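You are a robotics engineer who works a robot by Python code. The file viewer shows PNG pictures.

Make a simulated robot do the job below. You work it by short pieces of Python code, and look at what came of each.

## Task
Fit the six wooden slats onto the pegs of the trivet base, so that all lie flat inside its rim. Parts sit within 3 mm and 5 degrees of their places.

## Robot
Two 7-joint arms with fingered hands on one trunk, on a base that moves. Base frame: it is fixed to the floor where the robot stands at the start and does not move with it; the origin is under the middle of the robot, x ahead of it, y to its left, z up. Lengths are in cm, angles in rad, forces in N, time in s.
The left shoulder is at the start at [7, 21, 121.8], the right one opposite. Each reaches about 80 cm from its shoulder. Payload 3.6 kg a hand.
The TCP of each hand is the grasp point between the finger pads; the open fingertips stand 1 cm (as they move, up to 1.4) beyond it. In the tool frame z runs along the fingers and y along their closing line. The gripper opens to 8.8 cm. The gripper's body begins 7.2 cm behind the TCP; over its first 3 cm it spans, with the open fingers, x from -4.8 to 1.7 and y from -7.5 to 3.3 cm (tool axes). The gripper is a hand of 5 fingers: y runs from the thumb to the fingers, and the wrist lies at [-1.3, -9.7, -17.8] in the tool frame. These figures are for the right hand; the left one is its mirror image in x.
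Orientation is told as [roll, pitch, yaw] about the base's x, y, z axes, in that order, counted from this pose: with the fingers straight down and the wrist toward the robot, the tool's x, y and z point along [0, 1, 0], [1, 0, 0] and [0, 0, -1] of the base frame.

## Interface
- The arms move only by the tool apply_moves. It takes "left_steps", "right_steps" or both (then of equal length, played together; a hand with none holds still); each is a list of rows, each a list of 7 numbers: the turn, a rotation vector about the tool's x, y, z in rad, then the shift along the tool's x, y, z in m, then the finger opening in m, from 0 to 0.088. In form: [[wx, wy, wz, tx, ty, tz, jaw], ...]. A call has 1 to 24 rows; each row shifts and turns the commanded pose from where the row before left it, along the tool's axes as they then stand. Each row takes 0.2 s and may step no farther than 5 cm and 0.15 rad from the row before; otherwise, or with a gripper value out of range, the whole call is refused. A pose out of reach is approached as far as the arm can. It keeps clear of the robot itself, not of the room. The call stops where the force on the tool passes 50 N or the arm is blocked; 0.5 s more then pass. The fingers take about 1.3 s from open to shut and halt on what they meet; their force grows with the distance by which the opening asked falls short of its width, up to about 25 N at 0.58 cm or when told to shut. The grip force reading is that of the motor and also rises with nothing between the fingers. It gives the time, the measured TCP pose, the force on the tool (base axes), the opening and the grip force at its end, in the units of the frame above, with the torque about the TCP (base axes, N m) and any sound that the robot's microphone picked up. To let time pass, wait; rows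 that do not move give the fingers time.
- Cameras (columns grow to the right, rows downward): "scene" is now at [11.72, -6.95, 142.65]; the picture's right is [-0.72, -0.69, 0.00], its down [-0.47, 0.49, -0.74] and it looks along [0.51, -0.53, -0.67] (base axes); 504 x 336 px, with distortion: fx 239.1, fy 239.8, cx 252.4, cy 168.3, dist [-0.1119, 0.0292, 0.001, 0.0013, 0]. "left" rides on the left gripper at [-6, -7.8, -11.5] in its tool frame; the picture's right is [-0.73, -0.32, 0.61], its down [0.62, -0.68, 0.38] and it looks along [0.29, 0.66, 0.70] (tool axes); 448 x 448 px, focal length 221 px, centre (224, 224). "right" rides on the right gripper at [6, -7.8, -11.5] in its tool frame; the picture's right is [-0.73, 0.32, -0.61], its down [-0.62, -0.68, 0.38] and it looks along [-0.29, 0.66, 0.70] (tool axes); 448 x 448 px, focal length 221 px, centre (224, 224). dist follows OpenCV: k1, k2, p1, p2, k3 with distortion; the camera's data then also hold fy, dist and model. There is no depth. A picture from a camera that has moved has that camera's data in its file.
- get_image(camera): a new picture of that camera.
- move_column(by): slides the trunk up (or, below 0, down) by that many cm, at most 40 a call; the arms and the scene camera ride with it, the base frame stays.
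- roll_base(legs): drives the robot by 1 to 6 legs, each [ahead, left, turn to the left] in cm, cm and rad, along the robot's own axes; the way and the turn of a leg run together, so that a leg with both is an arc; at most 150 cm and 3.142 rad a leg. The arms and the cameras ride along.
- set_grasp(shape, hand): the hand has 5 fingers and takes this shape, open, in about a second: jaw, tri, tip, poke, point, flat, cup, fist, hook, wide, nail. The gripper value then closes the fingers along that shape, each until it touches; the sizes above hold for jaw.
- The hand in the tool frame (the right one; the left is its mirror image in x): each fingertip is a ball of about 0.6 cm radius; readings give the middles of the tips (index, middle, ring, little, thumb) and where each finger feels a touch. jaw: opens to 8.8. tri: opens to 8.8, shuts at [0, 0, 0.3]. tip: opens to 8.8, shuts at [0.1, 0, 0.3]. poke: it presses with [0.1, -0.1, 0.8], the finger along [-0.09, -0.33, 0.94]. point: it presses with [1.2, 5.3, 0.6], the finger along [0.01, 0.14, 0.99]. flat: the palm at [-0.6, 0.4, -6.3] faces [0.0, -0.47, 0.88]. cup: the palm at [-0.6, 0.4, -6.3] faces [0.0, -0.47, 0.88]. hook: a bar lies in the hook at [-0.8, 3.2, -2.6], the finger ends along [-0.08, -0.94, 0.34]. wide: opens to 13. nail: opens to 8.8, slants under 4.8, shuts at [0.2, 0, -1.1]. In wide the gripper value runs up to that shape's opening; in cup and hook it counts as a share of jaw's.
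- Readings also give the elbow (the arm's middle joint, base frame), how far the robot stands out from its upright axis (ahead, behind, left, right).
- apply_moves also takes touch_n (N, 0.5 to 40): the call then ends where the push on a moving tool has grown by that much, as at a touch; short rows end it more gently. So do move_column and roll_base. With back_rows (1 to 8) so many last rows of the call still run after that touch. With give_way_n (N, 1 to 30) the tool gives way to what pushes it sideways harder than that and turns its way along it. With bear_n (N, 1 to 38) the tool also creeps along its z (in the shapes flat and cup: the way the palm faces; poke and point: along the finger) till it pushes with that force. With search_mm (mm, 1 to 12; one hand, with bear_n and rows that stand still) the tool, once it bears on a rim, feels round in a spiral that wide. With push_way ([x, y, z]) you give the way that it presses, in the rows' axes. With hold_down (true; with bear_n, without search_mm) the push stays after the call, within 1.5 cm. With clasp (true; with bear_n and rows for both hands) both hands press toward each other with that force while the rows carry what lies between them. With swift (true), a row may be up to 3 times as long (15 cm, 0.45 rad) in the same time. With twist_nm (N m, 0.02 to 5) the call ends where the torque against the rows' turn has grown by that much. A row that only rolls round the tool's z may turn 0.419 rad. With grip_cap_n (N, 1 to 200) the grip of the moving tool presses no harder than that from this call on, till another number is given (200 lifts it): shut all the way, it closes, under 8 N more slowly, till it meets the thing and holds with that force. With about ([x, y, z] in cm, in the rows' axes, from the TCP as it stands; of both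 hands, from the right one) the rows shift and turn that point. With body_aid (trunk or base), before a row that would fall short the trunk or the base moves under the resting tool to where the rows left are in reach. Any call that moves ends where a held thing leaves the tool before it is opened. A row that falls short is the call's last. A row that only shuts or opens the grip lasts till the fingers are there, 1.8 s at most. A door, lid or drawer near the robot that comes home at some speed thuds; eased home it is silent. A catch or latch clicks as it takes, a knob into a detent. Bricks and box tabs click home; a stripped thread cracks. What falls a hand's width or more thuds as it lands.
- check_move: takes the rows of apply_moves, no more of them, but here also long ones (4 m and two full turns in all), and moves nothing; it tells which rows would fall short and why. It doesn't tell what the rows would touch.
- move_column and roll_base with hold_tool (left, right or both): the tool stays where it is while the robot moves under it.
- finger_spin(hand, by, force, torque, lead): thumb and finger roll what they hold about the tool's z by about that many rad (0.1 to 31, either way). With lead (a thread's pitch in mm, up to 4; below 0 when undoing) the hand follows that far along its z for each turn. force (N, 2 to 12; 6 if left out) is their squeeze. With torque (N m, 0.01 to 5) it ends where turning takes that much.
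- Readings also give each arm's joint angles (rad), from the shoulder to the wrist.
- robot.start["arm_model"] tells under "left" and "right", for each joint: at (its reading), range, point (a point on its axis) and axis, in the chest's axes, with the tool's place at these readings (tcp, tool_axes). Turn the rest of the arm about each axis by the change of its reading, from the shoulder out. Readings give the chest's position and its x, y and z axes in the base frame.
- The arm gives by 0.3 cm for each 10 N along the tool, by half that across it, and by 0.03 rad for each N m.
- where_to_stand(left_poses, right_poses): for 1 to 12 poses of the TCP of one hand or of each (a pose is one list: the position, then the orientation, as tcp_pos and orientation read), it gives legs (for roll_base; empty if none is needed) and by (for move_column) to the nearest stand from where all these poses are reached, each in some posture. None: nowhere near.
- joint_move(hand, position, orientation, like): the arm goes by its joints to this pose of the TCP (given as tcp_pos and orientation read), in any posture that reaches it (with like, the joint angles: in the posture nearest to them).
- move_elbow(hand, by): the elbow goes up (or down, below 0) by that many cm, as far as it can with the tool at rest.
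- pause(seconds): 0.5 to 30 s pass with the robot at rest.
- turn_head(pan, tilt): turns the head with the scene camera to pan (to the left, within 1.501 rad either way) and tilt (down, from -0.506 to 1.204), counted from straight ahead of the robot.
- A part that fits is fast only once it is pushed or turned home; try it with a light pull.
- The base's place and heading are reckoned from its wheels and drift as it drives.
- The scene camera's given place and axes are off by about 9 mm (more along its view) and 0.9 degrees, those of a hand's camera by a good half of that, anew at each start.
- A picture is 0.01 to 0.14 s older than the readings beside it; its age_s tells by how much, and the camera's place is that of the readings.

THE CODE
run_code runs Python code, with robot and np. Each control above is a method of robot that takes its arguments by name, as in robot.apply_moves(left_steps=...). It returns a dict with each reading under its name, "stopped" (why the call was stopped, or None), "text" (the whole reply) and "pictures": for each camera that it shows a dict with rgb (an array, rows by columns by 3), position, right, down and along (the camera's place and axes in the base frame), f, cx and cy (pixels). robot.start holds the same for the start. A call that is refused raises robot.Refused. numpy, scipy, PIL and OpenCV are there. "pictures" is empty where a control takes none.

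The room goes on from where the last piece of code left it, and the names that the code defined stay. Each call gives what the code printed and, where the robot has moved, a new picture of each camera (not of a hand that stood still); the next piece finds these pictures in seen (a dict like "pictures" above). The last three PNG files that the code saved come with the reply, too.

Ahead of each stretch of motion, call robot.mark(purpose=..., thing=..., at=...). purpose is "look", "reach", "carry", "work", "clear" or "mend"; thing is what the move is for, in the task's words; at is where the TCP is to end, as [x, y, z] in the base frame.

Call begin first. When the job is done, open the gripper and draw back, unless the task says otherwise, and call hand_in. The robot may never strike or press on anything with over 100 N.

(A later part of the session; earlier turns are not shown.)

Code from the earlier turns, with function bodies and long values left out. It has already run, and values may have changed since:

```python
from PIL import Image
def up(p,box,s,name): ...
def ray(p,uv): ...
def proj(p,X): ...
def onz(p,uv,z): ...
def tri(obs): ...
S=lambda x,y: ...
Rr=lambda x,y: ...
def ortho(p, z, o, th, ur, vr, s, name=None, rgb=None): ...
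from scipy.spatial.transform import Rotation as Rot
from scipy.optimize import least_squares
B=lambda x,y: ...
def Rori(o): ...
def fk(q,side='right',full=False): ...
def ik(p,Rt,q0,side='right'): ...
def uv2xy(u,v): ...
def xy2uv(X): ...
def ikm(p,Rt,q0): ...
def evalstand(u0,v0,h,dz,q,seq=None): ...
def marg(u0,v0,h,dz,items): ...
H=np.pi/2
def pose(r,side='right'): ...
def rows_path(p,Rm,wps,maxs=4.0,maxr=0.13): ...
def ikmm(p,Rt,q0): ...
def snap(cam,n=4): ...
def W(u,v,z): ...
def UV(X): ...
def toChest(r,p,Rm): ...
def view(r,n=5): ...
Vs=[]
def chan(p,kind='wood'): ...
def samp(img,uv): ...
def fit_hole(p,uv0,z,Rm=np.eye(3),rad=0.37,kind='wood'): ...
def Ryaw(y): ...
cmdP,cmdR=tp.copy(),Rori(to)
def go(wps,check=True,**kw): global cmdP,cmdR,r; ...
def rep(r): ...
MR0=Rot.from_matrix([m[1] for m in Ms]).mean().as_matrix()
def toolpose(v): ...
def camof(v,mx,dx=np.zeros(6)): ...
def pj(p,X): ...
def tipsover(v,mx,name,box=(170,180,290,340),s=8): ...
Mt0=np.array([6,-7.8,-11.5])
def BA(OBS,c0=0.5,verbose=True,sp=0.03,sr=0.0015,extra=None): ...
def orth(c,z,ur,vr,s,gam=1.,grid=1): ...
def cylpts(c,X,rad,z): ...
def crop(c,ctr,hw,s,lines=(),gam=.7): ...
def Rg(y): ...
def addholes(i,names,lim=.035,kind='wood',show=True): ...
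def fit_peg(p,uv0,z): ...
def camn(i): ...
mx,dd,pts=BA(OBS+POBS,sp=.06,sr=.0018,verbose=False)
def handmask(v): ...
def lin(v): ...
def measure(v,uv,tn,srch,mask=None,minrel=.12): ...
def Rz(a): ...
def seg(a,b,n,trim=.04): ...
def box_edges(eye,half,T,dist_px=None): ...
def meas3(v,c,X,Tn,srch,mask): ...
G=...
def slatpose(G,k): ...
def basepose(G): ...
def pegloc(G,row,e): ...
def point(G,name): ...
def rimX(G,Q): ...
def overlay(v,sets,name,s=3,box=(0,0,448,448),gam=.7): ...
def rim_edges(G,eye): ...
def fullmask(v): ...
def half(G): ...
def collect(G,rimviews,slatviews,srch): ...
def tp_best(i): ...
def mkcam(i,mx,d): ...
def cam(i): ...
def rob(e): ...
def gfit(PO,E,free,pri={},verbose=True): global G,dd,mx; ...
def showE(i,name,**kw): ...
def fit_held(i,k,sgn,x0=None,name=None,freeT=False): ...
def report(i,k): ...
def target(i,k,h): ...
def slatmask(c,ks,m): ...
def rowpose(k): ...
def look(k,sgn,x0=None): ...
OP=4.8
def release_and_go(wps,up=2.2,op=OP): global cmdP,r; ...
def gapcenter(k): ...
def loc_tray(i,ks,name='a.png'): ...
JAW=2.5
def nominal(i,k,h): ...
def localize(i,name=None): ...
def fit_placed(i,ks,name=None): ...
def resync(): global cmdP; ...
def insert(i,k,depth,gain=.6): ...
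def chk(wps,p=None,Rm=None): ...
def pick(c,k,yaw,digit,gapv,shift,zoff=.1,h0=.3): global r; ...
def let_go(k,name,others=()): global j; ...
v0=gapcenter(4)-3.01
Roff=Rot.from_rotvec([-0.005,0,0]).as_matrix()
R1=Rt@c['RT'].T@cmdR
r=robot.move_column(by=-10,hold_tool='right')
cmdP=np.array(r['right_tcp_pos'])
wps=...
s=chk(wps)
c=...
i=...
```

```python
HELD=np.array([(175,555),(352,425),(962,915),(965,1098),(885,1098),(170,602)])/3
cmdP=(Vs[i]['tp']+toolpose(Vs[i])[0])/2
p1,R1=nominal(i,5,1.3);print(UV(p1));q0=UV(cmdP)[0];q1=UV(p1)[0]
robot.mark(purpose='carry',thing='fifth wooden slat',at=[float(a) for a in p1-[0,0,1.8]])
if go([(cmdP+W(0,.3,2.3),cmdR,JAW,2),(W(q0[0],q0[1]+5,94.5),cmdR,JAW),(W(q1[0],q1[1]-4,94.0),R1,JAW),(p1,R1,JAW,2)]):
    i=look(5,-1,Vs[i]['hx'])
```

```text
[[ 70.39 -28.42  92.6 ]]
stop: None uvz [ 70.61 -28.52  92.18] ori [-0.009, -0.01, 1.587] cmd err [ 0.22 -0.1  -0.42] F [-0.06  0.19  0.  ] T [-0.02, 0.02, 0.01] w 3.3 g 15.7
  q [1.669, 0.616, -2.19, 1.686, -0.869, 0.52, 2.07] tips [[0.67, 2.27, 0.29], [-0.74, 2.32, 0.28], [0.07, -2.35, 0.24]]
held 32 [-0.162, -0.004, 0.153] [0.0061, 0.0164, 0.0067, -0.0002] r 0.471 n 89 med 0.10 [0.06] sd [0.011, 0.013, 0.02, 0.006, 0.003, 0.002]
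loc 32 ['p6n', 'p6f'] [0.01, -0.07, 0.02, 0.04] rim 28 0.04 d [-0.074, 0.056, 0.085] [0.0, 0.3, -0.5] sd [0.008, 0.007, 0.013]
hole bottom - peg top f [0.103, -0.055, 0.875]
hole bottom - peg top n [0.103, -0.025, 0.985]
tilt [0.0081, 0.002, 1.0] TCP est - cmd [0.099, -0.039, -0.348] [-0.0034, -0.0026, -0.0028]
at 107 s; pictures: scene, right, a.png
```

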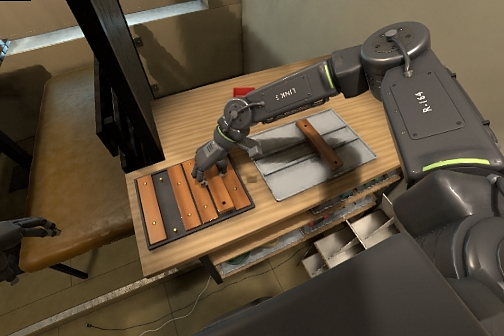

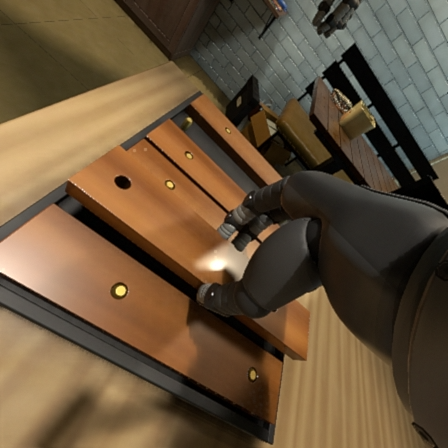

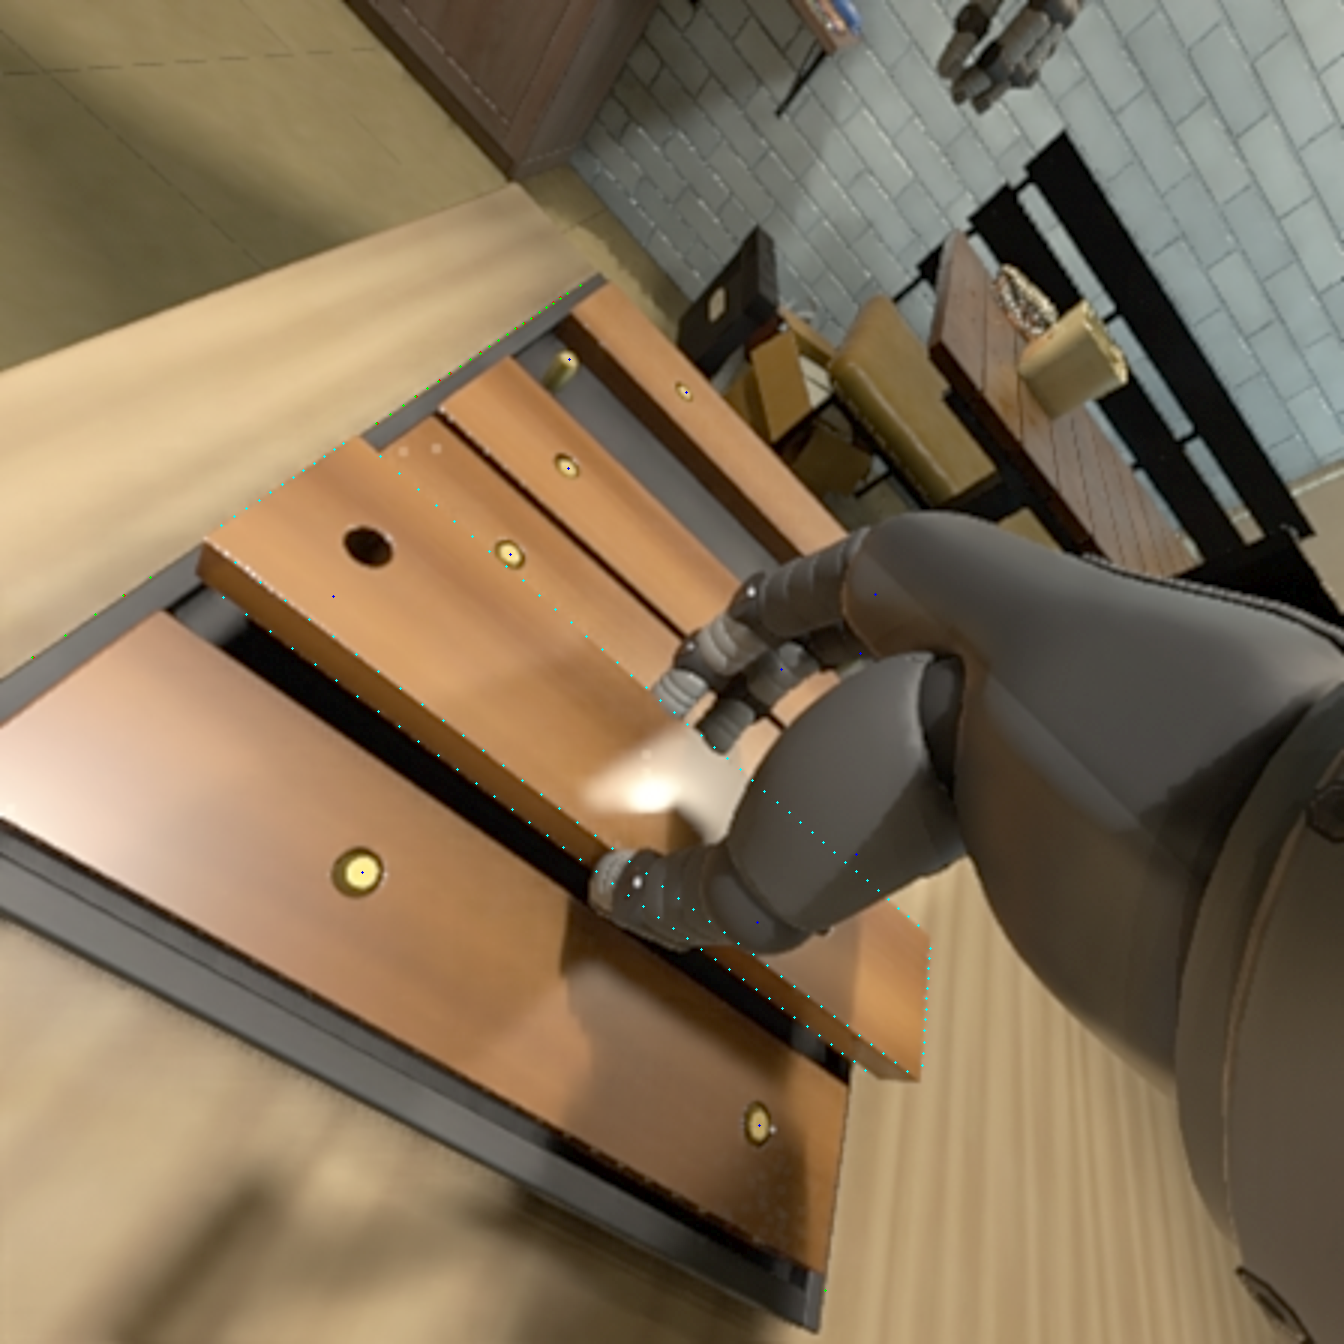

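```python
p1,R1=target(i,5,0.2)
go([(p1,R1,JAW,2)],touch_n=3,check=False)
i=look(5,-1,Vs[i]['hx'])
```

```text
stop: None uvz [ 70.42 -28.47  91.65] ori [-0.014, -0.005, 1.588] cmd err [ 0.14 -0.09 -0.23] F [-0.79  0.16 -1.7 ] T [-0.01, -0.01, -0.01] w 3.3 g 16.2
  q [1.662, 0.609, -2.201, 1.688, -0.881, 0.501, 2.073] tips [[0.67, 2.27, 0.29], [-0.74, 2.32, 0.28], [0.07, -2.35, 0.24]]
held 33 [-0.15, 0.026, 0.195] [-0.0016, 0.011, 0.0099, -0.0002] r 0.472 n 85 med 0.07 [0.07] sd [0.011, 0.014, 0.022, 0.006, 0.003, 0.002]
loc 33 ['p6n', 'p6f'] [-0.02, -0.03, -0.02, -0.01] rim 32 0.04 d [-0.062, 0.039, -0.017] [0.1, -0.0, -0.2] sd [0.007, 0.007, 0.012]
hole bottom - peg top f [0.004, -0.017, 0.308]
hole bottom - peg top n [0.004, 0.059, 0.263]
tilt [-0.0033, -0.0016, 1.0] TCP est - cmd [0.111, -0.057, -0.215] [-0.0086, 0.0013, -0.0052]
at 108 s; pictures: scene, right, a.png
```

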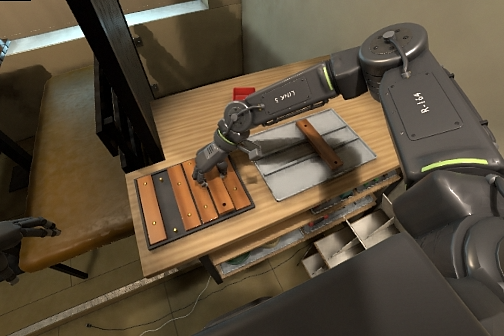

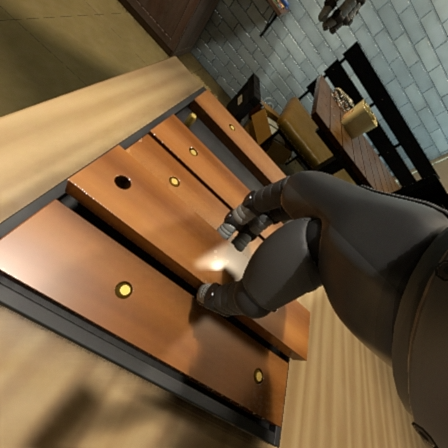

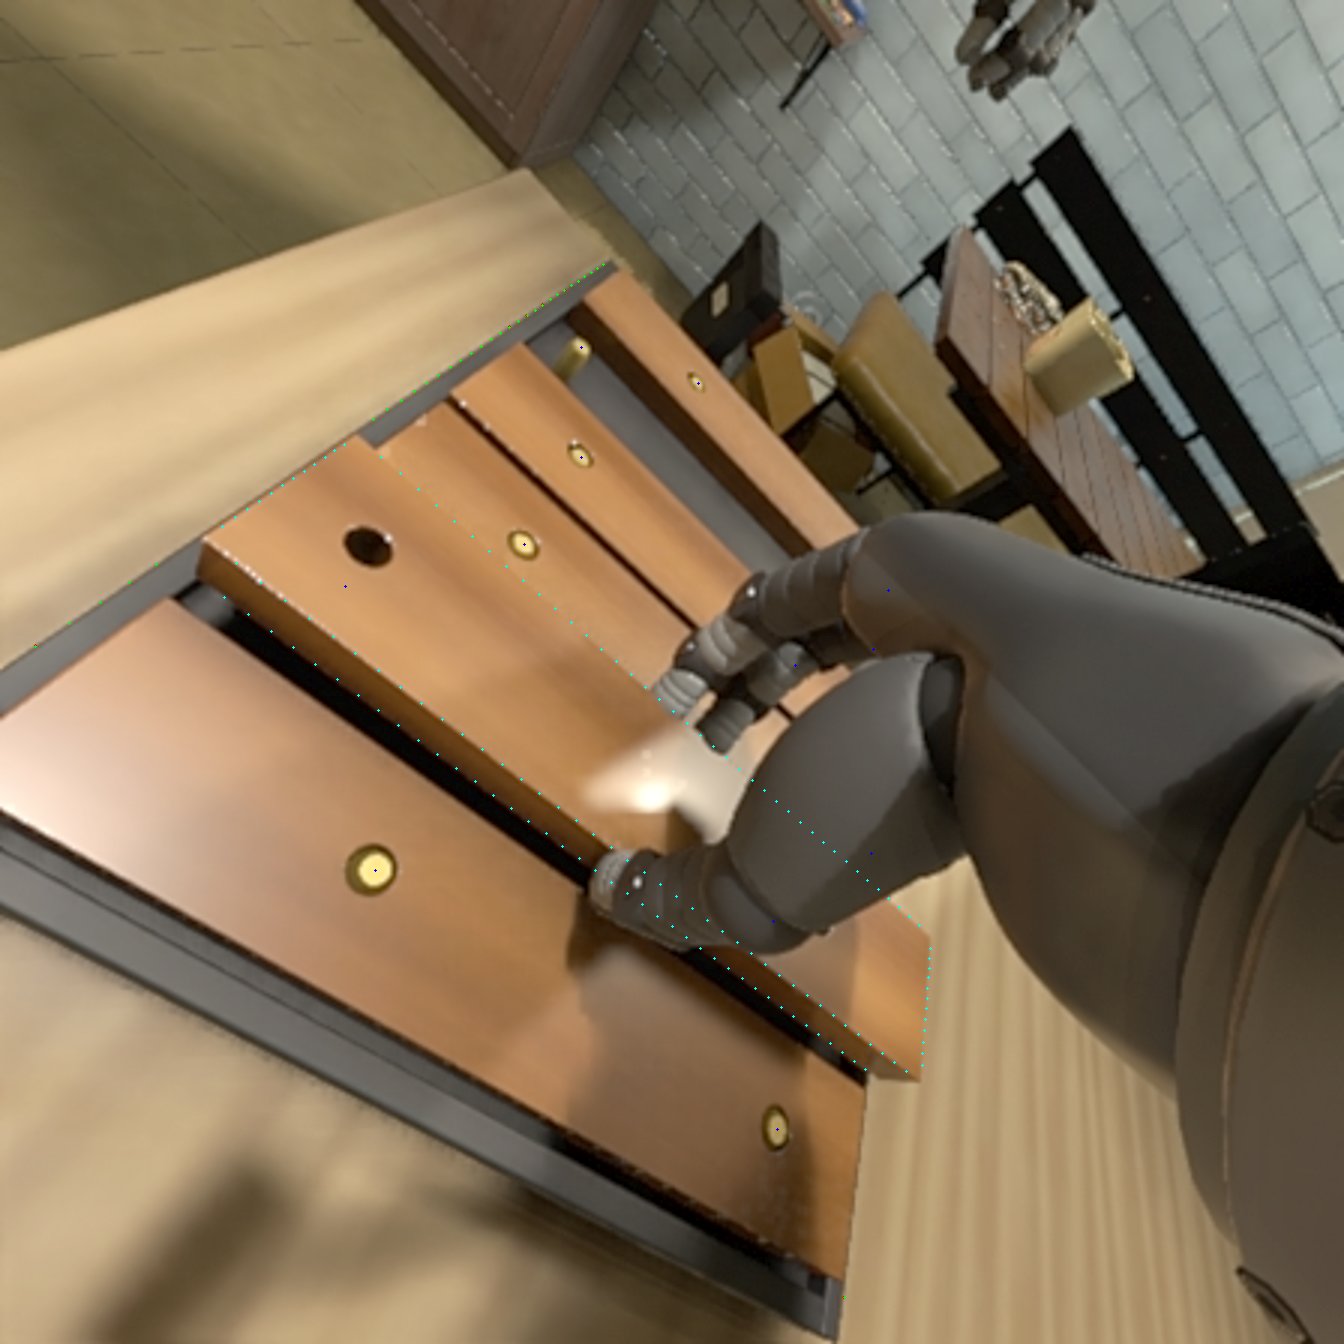

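```python
insert(i,5,.55)
i=look(5,-1,Vs[i]['hx'])
```

```text
stop: stopped in row 4 (right hand): the force on the tool changed by as much as was asked; the commanded pose now lies on the row's line, as far along as the tool got uvz [ 70.66 -28.38  91.23] ori [-0.014, -0.005, 1.588] cmd err [0.38 0.   0.19] F [-2.18  0.55 -0.6 ] T [-0.01, 0.0, 0.02] w 3.3 g 15.6
  q [1.646, 0.607, -2.196, 1.672, -0.878, 0.504, 2.059] tips [[0.82, 2.29, 0.29], [-0.74, 2.32, 0.28], [0.07, -2.35, 0.24]]
held 34 [-0.138, 0.035, 0.182] [-0.0132, 0.0111, 0.006, -0.0006] r 0.469 n 90 med 0.14 [0.1] sd [0.012, 0.014, 0.02, 0.006, 0.003, 0.002]
loc 34 ['p4n', 'p6n', 'p6f'] [-0.02, -0.04, -0.04, -0.05, -0.01, 0.03] rim 40 0.05 d [-0.082, -0.007, -0.042] [0.1, -0.0, -0.9] sd [0.006, 0.006, 0.01]
hole bottom - peg top f [0.11, -0.038, -0.146]
hole bottom - peg top n [0.11, -0.029, -0.186]
tilt [-0.0029, -0.0127, 0.9999] TCP est - cmd [0.23, -0.12, 0.158] [-0.0086, -0.0013, -0.0087]
at 109 s; pictures: scene, right, a.png
```

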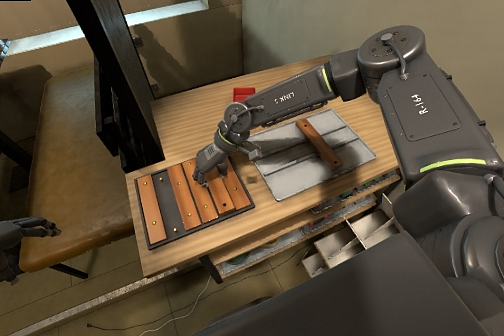

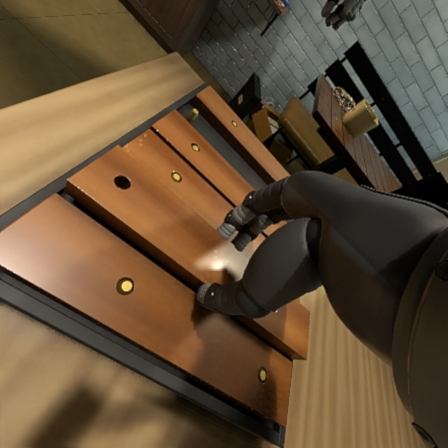

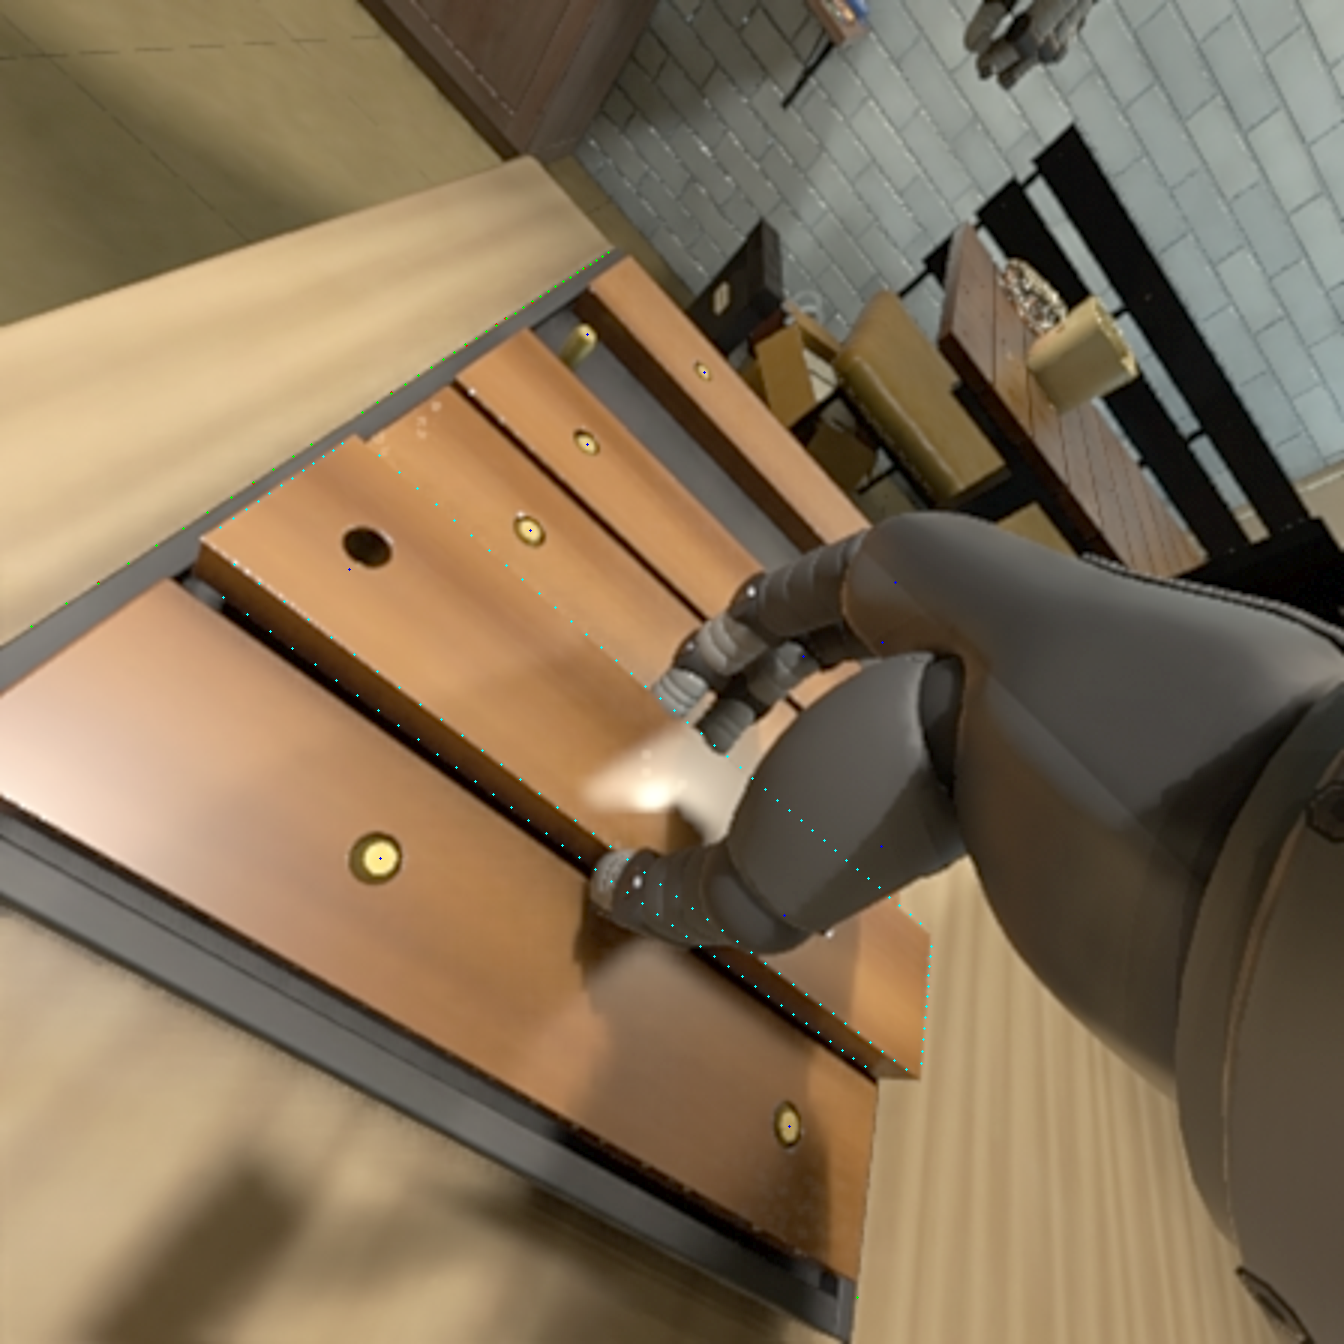

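```python
resync()
go([(cmdP+W(-.12,.03,-.06),cmdR,JAW,1),(cmdP+W(-.14,.03,-.42),cmdR,JAW,2)],touch_n=4,check=False)
i=look(5,-1,Vs[i]['hx'])
```

```text
stop: None uvz [ 70.48 -28.51  90.85] ori [-0.014, -0.005, 1.588] cmd err [ 0.11 -0.03  0.07] F [-0.7  -0.12  2.6 ] T [-0.04, 0.05, -0.02] w 3.3 g 15.8
  q [1.641, 0.604, -2.197, 1.67, -0.88, 0.497, 2.059] tips [[0.82, 2.29, 0.29], [-0.74, 2.32, 0.28], [0.07, -2.35, 0.24]]
held 35 [-0.158, 0.035, 0.196] [-0.0037, 0.0397, 0.0051, -0.0002] r 0.468 n 84 med 0.11 [0.13] sd [0.011, 0.015, 0.021, 0.006, 0.003, 0.002]
loc 35 ['p4n', 'p6n', 'p6f'] [0.01, -0.02, -0.08, -0.05, 0.08, 0.02] rim 42 0.05 d [-0.088, 0.004, 0.067] [-0.2, -0.3, -0.6] sd [0.006, 0.006, 0.01]
hole bottom - peg top f [0.011, -0.006, -0.593]
hole bottom - peg top n [0.016, -0.001, -0.246]
tilt [0.0255, -0.0026, 0.9997] TCP est - cmd [0.058, 0.013, 0.14] [-0.0091, -0.0013, -0.0094]
at 110 s; pictures: scene, a.png
```

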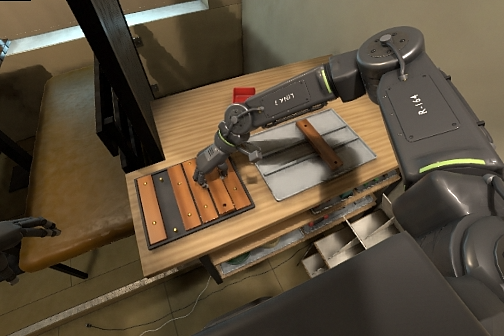

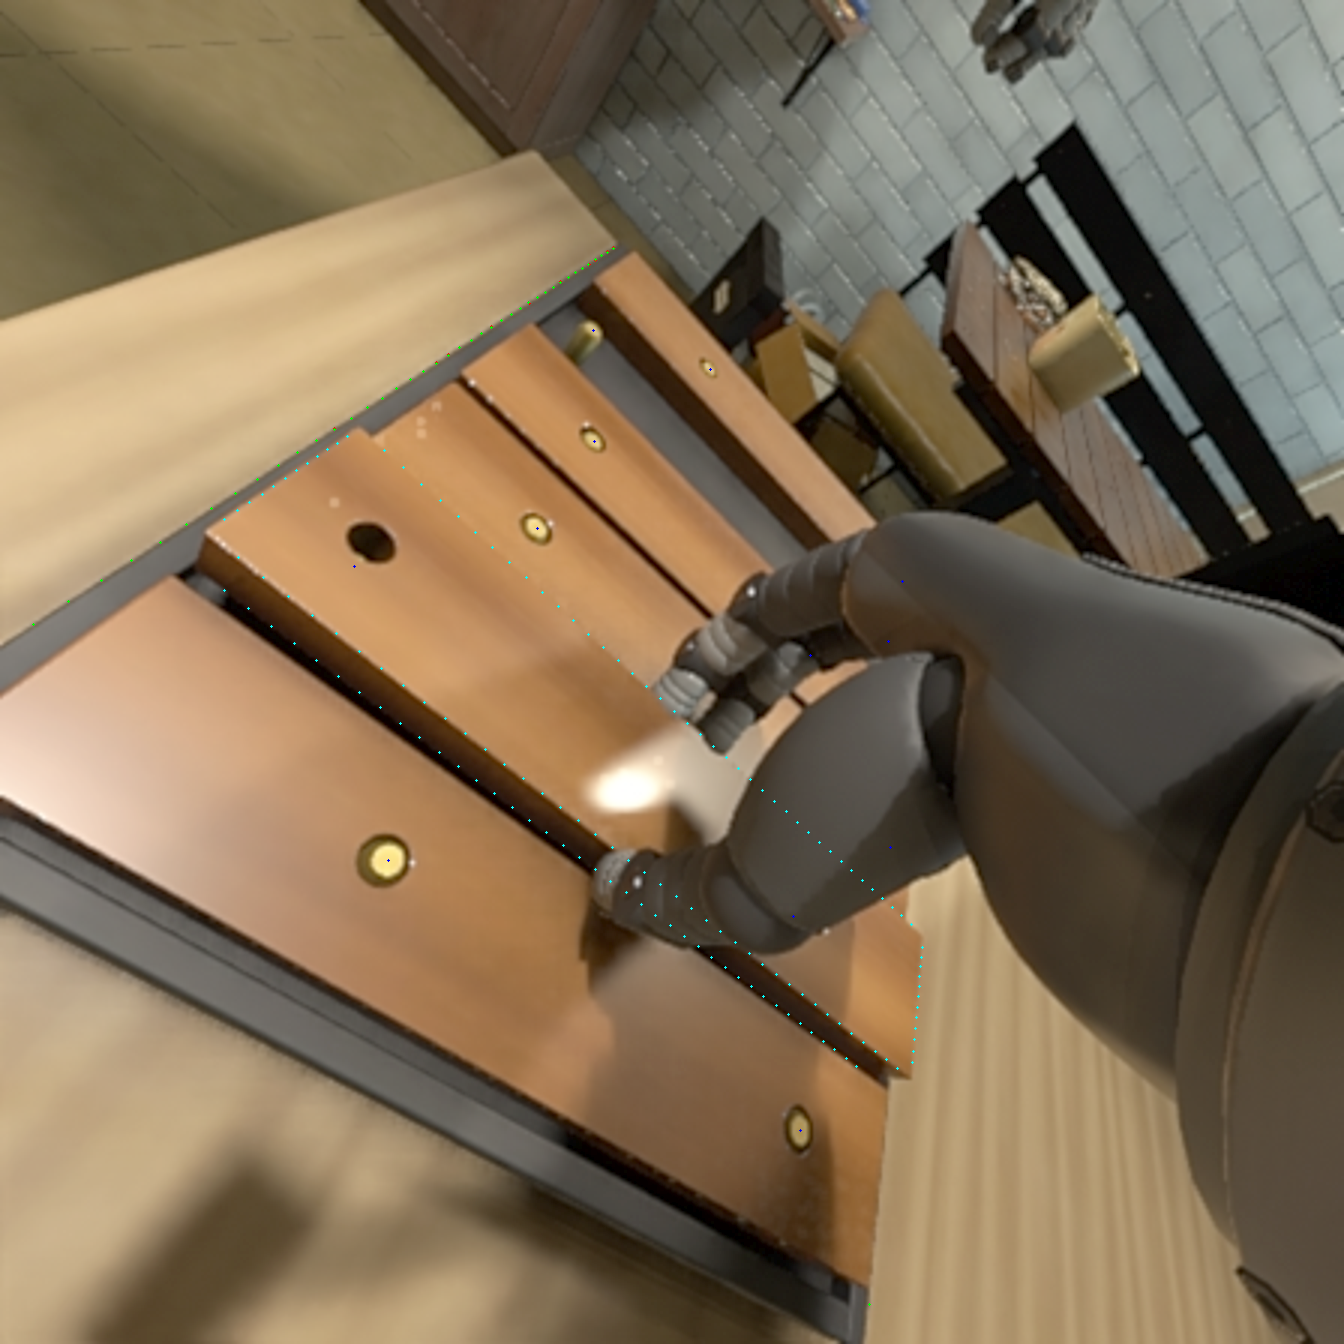

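```python
resync()
Vax=W(0,1,0)
R1=Rot.from_rotvec(-0.018*Vax).as_matrix()@cmdR   # near end down
print('near end dz',((R1@cmdR.T)@W(-8,0,0))[2])
p1=cmdP+W(-.09,0,.02)
go([(p1,cmdR,JAW,1),(p1,R1,JAW,1),(p1,R1,JAW,2)],touch_n=4,check=False);print(UV(np.array(r.get('right_mean force',[0,0,0]))),r.get('right_touch'))
i=look(5,-1,Vs[i]['hx'])
```

```text
near end dz -0.14399222412597013
stop: None uvz [ 70.44 -28.41  91.03] ori [-0.032, -0.005, 1.59] cmd err [0.1  0.05 0.09] F [1.34 1.38 1.9 ] T [-0.08, 0.05, -0.03] w 3.32 g 16.2
  q [1.649, 0.607, -2.21, 1.688, -0.895, 0.476, 2.063] tips [[0.71, 2.29, 0.31], [-0.72, 2.25, 0.31], [-0.15, -2.44, 0.28]]
[[1.57 0.85 3.58]] [[0.64, 1.93, 0.29], [-0.71, 2.03, 0.24], None, None, [0.02, -2.09, 0.41]]
held 36 [-0.302, -0.393, -0.342] [0.0985, 0.102, -0.0234, 0.0001] r 0.453 n 82 med 0.19 [0.16] sd [0.013, 0.023, 0.031, 0.008, 0.003, 0.002]
loc 36 ['p4n', 'p6n', 'p6f'] [-0.06, -0.05, 0.01, -0.02, -0.01, 0.02] rim 41 0.06 d [-0.085, -0.007, -0.031] [0.3, 0.0, 0.8] sd [0.006, 0.006, 0.009]
hole bottom - peg top f [-0.02, -0.41, -0.272]
hole bottom - peg top n [0.024, -0.797, 0.689]
tilt [0.0675, 0.1013, 0.9926] TCP est - cmd [-0.012, -0.0, -0.008] [-0.0088, -0.0014, -0.0043]
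at 111 s; pictures: scene, a.png
```

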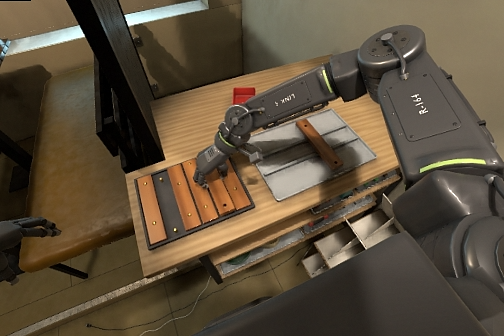

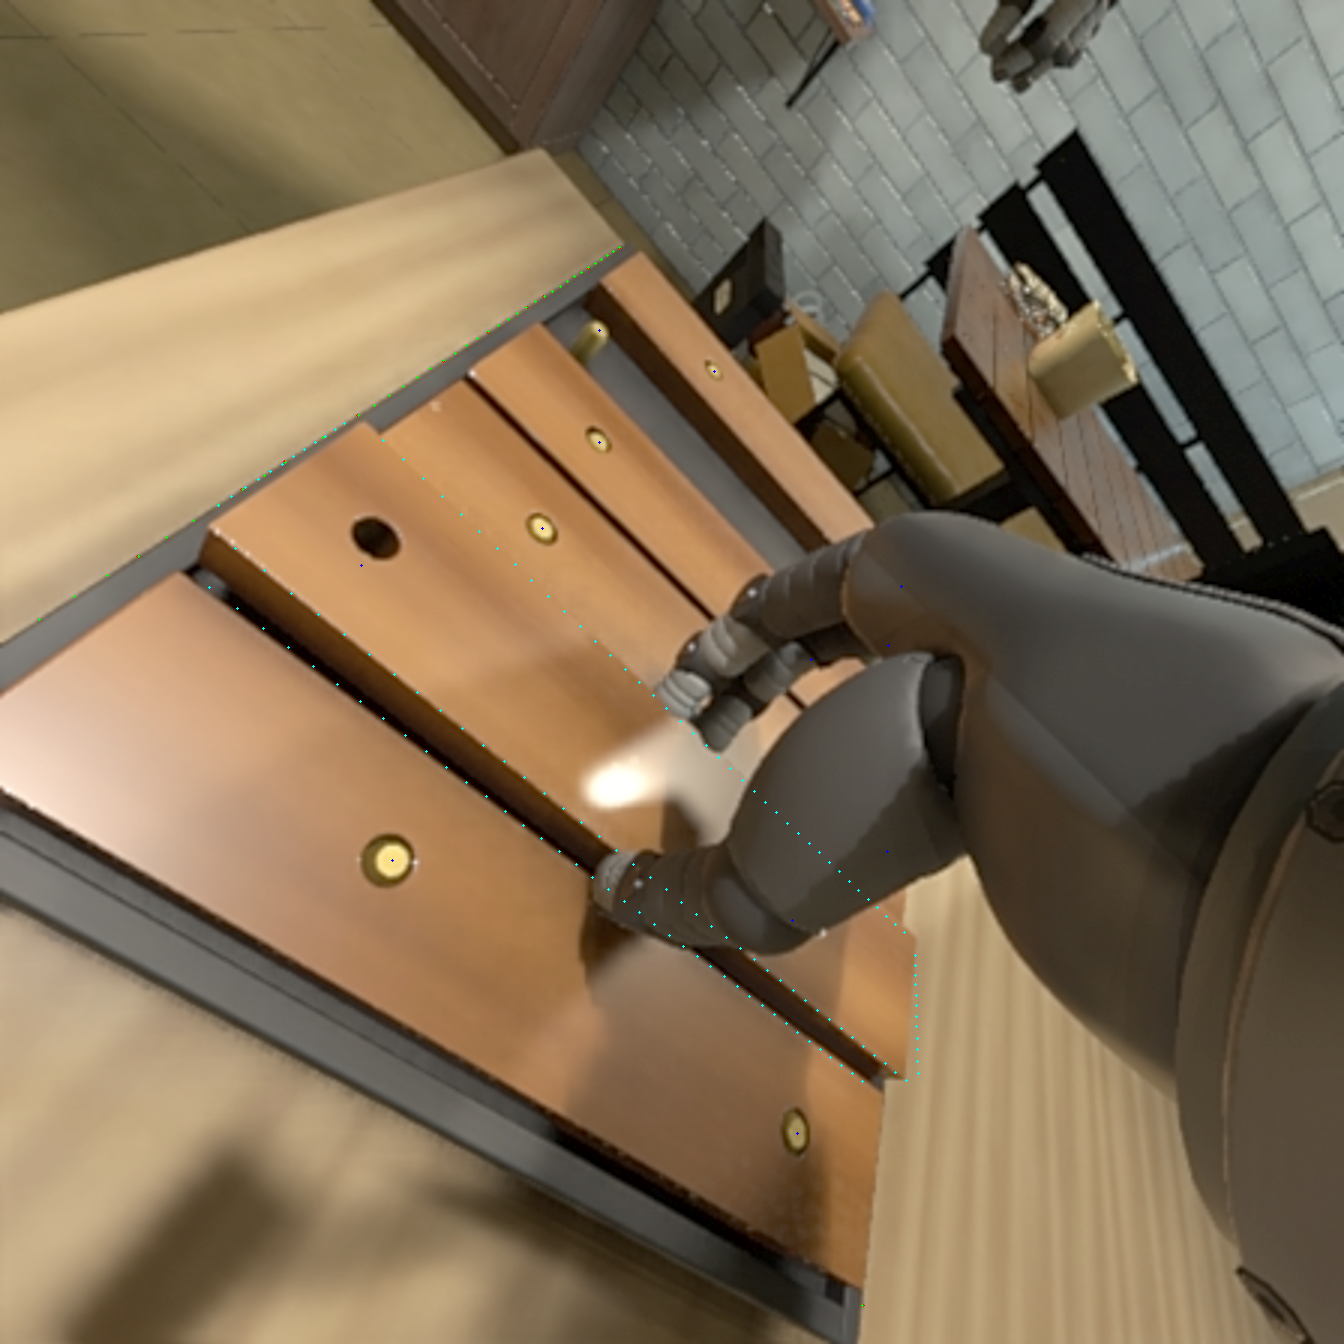

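```python
import inspect
def fit_held(i,k,sgn,x0=None,name=None,freeT=False,searches=(7,4,2.5,2),Rb0=None):
    v=Vs[i];Rm=Rot.from_rotvec(mx[3:6]).as_matrix()@MR0
    c=dict(position=Mt0+mx[:3],right=Rm[:,0],down=Rm[:,1],along=Rm[:,2],f=220.9,cx=223.5,cy=223.5,rgb=v['rgb'])
    Rb=Roff.T@np.diag([sgn,-sgn,-1.]);x=np.zeros(7) if x0 is None else x0.copy();xp=x.copy()
    un=lambda x:(x[:3],Rot.from_rotvec(x[3:6]).as_matrix()@Rb,half(G)+[0,0,x[6]])
    mask=handmask(v);an=np.linspace(0,2*np.pi,24,endpoint=False)
    ps=np.array([.5,.5,.5,.05,.05,.05]) if x0 is None else np.array([.1,.04,.04,.012,.03,.03])
    for srch in searches:
        t,R_,h=un(x);Q,T_=box_edges(R_.T@(c['position']-t),h[:2],h[2])
        m,nn,ok=meas3(v,c,t+(Q*h)@R_.T,T_@R_.T,srch,mask);Q,m,nn=Q[ok],m[ok],nn[ok]
        HO=[]
        for e in 'fn':
            Xl=np.array([G[e+str(k)],0,0]);X=t+R_@Xl;uv=pj(c,X)[0];q=uv.round().astype(int)
            if mask[q[1]-5:q[1]+6,q[0]-5:q[0]+6].any(): continue
            C=Xl+.466*np.c_[np.cos(an),np.sin(an),0*an];mm,n2,o2=meas3(v,c,t+C@R_.T,np.c_[-np.sin(an),np.cos(an),0*an]@R_.T,min(srch,4),None)
            if o2.sum()>12:HO.append((Xl,(C-Xl)[o2]/.466,mm[o2],n2[o2]))
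        def f(y,raw=False):
            t,R_,h=un(y);a=((pj(c,t+(Q*h)@R_.T)-m)*nn).sum(1)
            b=[((pj(c,t+(Xl+y[7]*D)@R_.T)-mm)*n2).sum(1) for Xl,D,mm,n2 in HO]
            if raw:return a,b
            sg=.1*srch
            return np.concatenate([.4*rob(a/sg)]+[.5*rob(e/sg) for e in b]+[(y[:6]-xp[:6])/ps,[y[6]/(.2 if freeT else .003),(y[7]-.466)/.02]])
        s=least_squares(f,np.r_[x,.466],x_scale='jac');x=s.x[:7]
    a,b=f(s.x,True);sd=np.sqrt(np.diag(np.linalg.inv(s.jac.T@s.jac)))
    print('held',i,x[:3].round(3).tolist(),x[3:].round(4).tolist(),'r %.3f'%s.x[7],'n',len(a),'med %.2f'%np.median(np.abs(a)),[round(float(np.median(np.abs(e))),2) for e in b],'sd',sd[:6].round(3).tolist())
    t,R_,h=un(x)
    if name:overlay(v,[(m,(255,0,0)),(pj(c,t+(Q*h)@R_.T),(0,255,0))]+[(pj(c,t+(Xl+s.x[7]*D)@R_.T),(0,255,0)) for Xl,D,_,_ in HO],name,s=5,box=(45,130,335,380))
    v['hx']=x;v['hpose']=(t,R_);return x
x0=Vs[35]['hx'].copy();x0[4]+=.015;x0[0]-=.05
fit_held(36,5,-1,x0,'a.png',searches=(2.5,2,1.5));report(36,5)
ims=[overlay(Vs[j],[],None,s=7,box=(45,125,150,225)) for j in(34,36)]
Image.fromarray(np.hstack(ims)).save('b.png')
L=snap('left',8);up(L,(200,10,370,200),7,'c.png')
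```

```text
held 36 [-0.182, 0.027, 0.184] [-0.0048, 0.0616, 0.0066, -0.0004] r 0.472 n 85 med 0.11 [0.06] sd [0.007, 0.011, 0.015, 0.004, 0.002, 0.001]
hole bottom - peg top f [-0.07, 0.008, -0.587]
hole bottom - peg top n [-0.063, -0.04, -0.186]
tilt [0.0295, -0.0035, 0.9996] TCP est - cmd [-0.012, -0.0, -0.008] [-0.0088, -0.0014, -0.0043]
at 111 s; pictures: a.png, b.png, c.png
```

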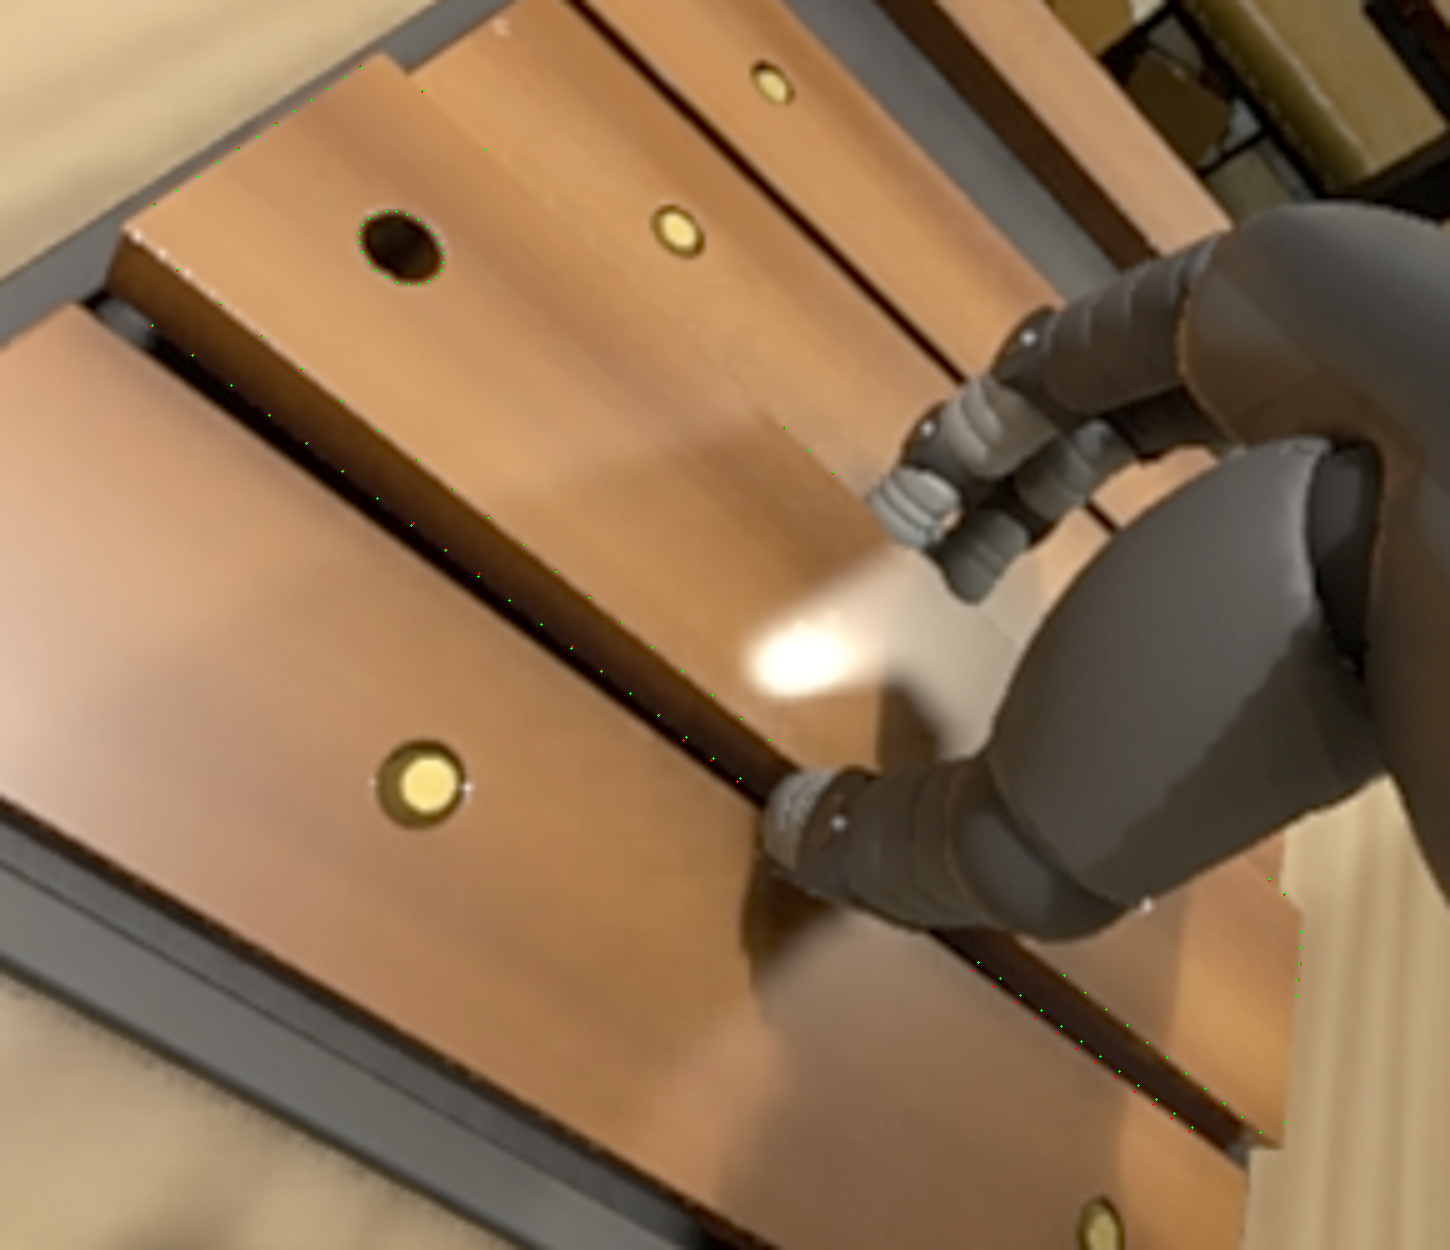

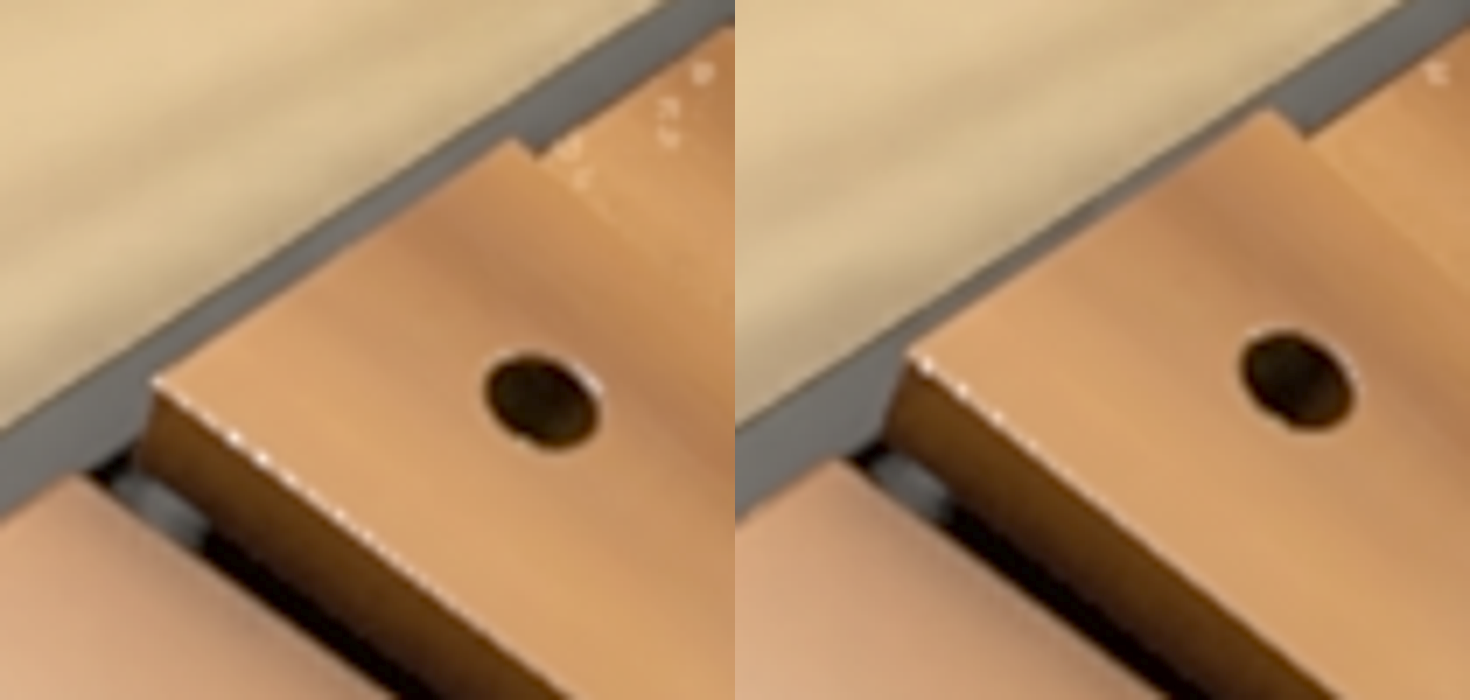

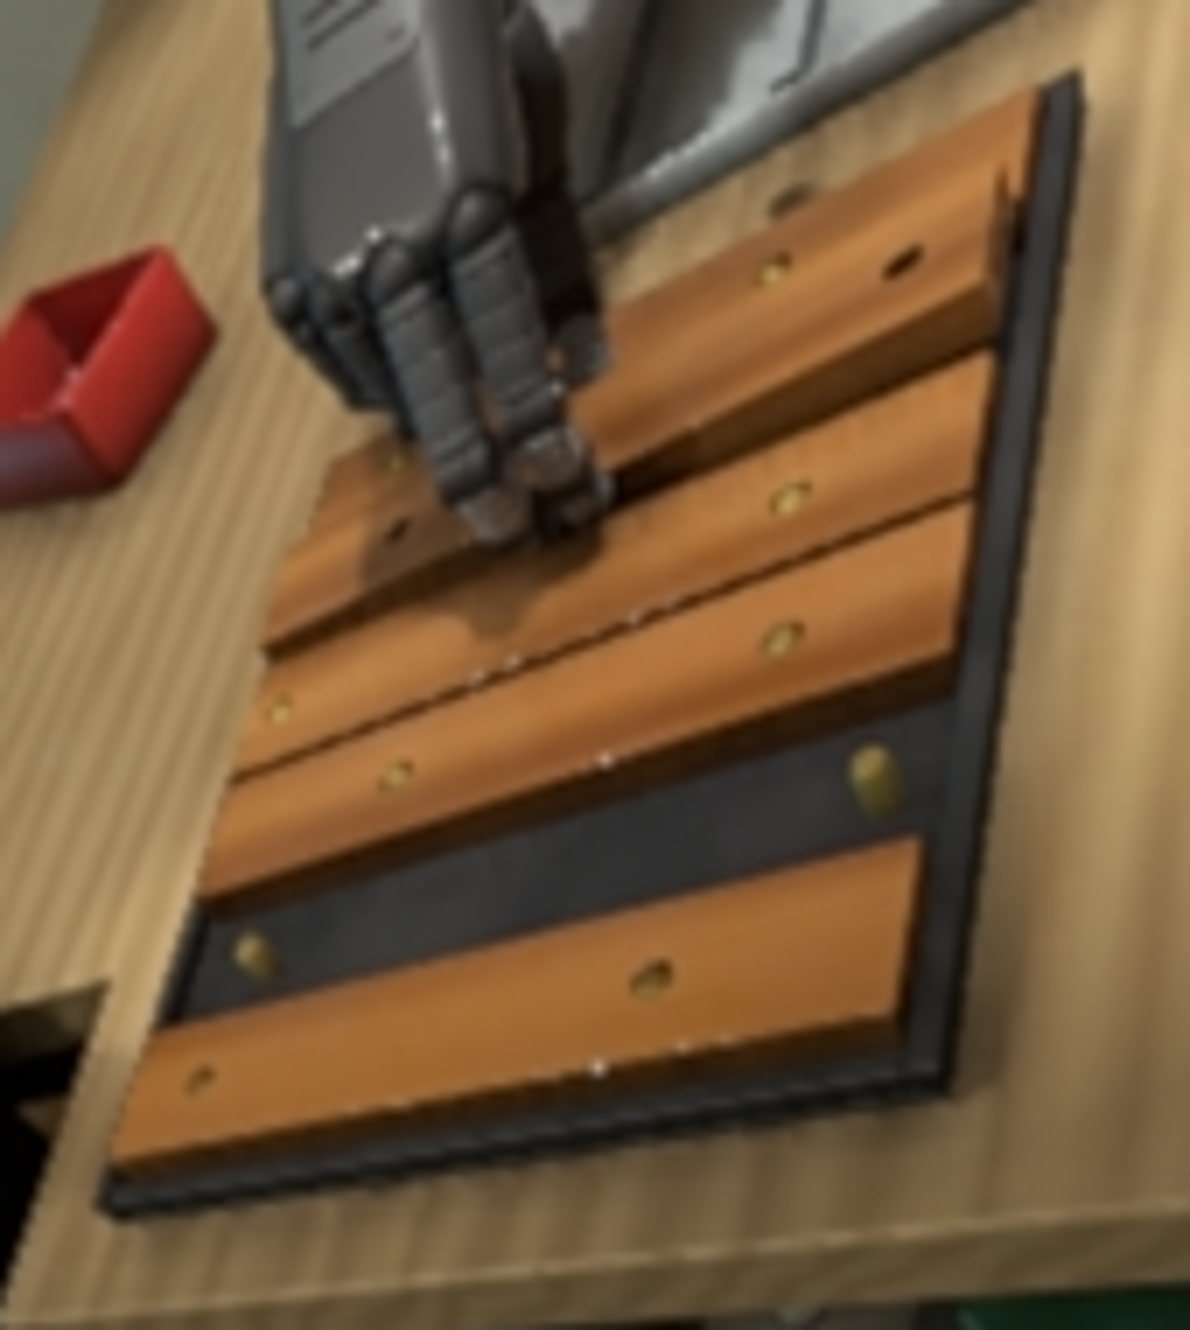

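```python
resync()
R1=Rz(-.011)@Rot.from_rotvec(-0.008*Vax).as_matrix()@cmdR
p1=cmdP+W(.04,.06,.06)
go([(p1,R1,JAW,2),(p1,R1,JAW,2)],touch_n=4,check=False);print(UV(np.array(r.get('right_mean force',[0,0,0]))),r.get('right_touch'))
def look(k,sgn,x0=None,searches=(7,4,2.5,2)):
    v=view(r,6);v['held']=1;v['cmd']=(cmdP.copy(),cmdR.copy());Vs.append(v);i=len(Vs)-1
    fit_held(i,k,sgn,x0,searches=searches);localize(i,'a.png');report(i,k);return i
i=look(5,-1,Vs[36]['hx'],(4,2.5,2,1.5))
```

```text
stop: None uvz [ 70.39 -28.41  91.03] ori [-0.034, -0.008, 1.58] cmd err [ 0.03 -0.    0.04] F [ 2.05 -0.17  3.6 ] T [-0.1, 0.03, 0.01] w 3.3 g 15.9
  q [1.655, 0.609, -2.217, 1.7, -0.901, 0.457, 2.077] tips [[0.71, 2.29, 0.31], [-0.72, 2.25, 0.31], [-0.15, -2.44, 0.28]]
[[ 2.71 -0.78  2.86]] [[0.73, 1.95, 0.27], [-0.71, 2.04, 0.29], None, None, [-0.07, -2.22, 0.41]]
held 37 [-0.218, 0.027, 0.194] [-0.0055, 0.0624, -0.0054, -0.0005] r 0.471 n 83 med 0.09 [0.08] sd [0.007, 0.011, 0.015, 0.004, 0.002, 0.001]
loc 37 ['p4n', 'p6n', 'p6f'] [-0.01, 0.0, -0.13, -0.01, 0.09, -0.02] rim 41 0.04 d [-0.102, -0.056, -0.013] [-0.3, -0.6, 0.3] sd [0.006, 0.006, 0.01]
hole bottom - peg top f [-0.073, 0.034, -0.587]
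hole bottom - peg top n [-0.068, -0.021, -0.213]
tilt [0.0275, -0.0083, 0.9996] TCP est - cmd [-0.084, -0.042, -0.062] [-0.0031, 0.0025, -0.005]
at 112 s; pictures: scene, a.png
```

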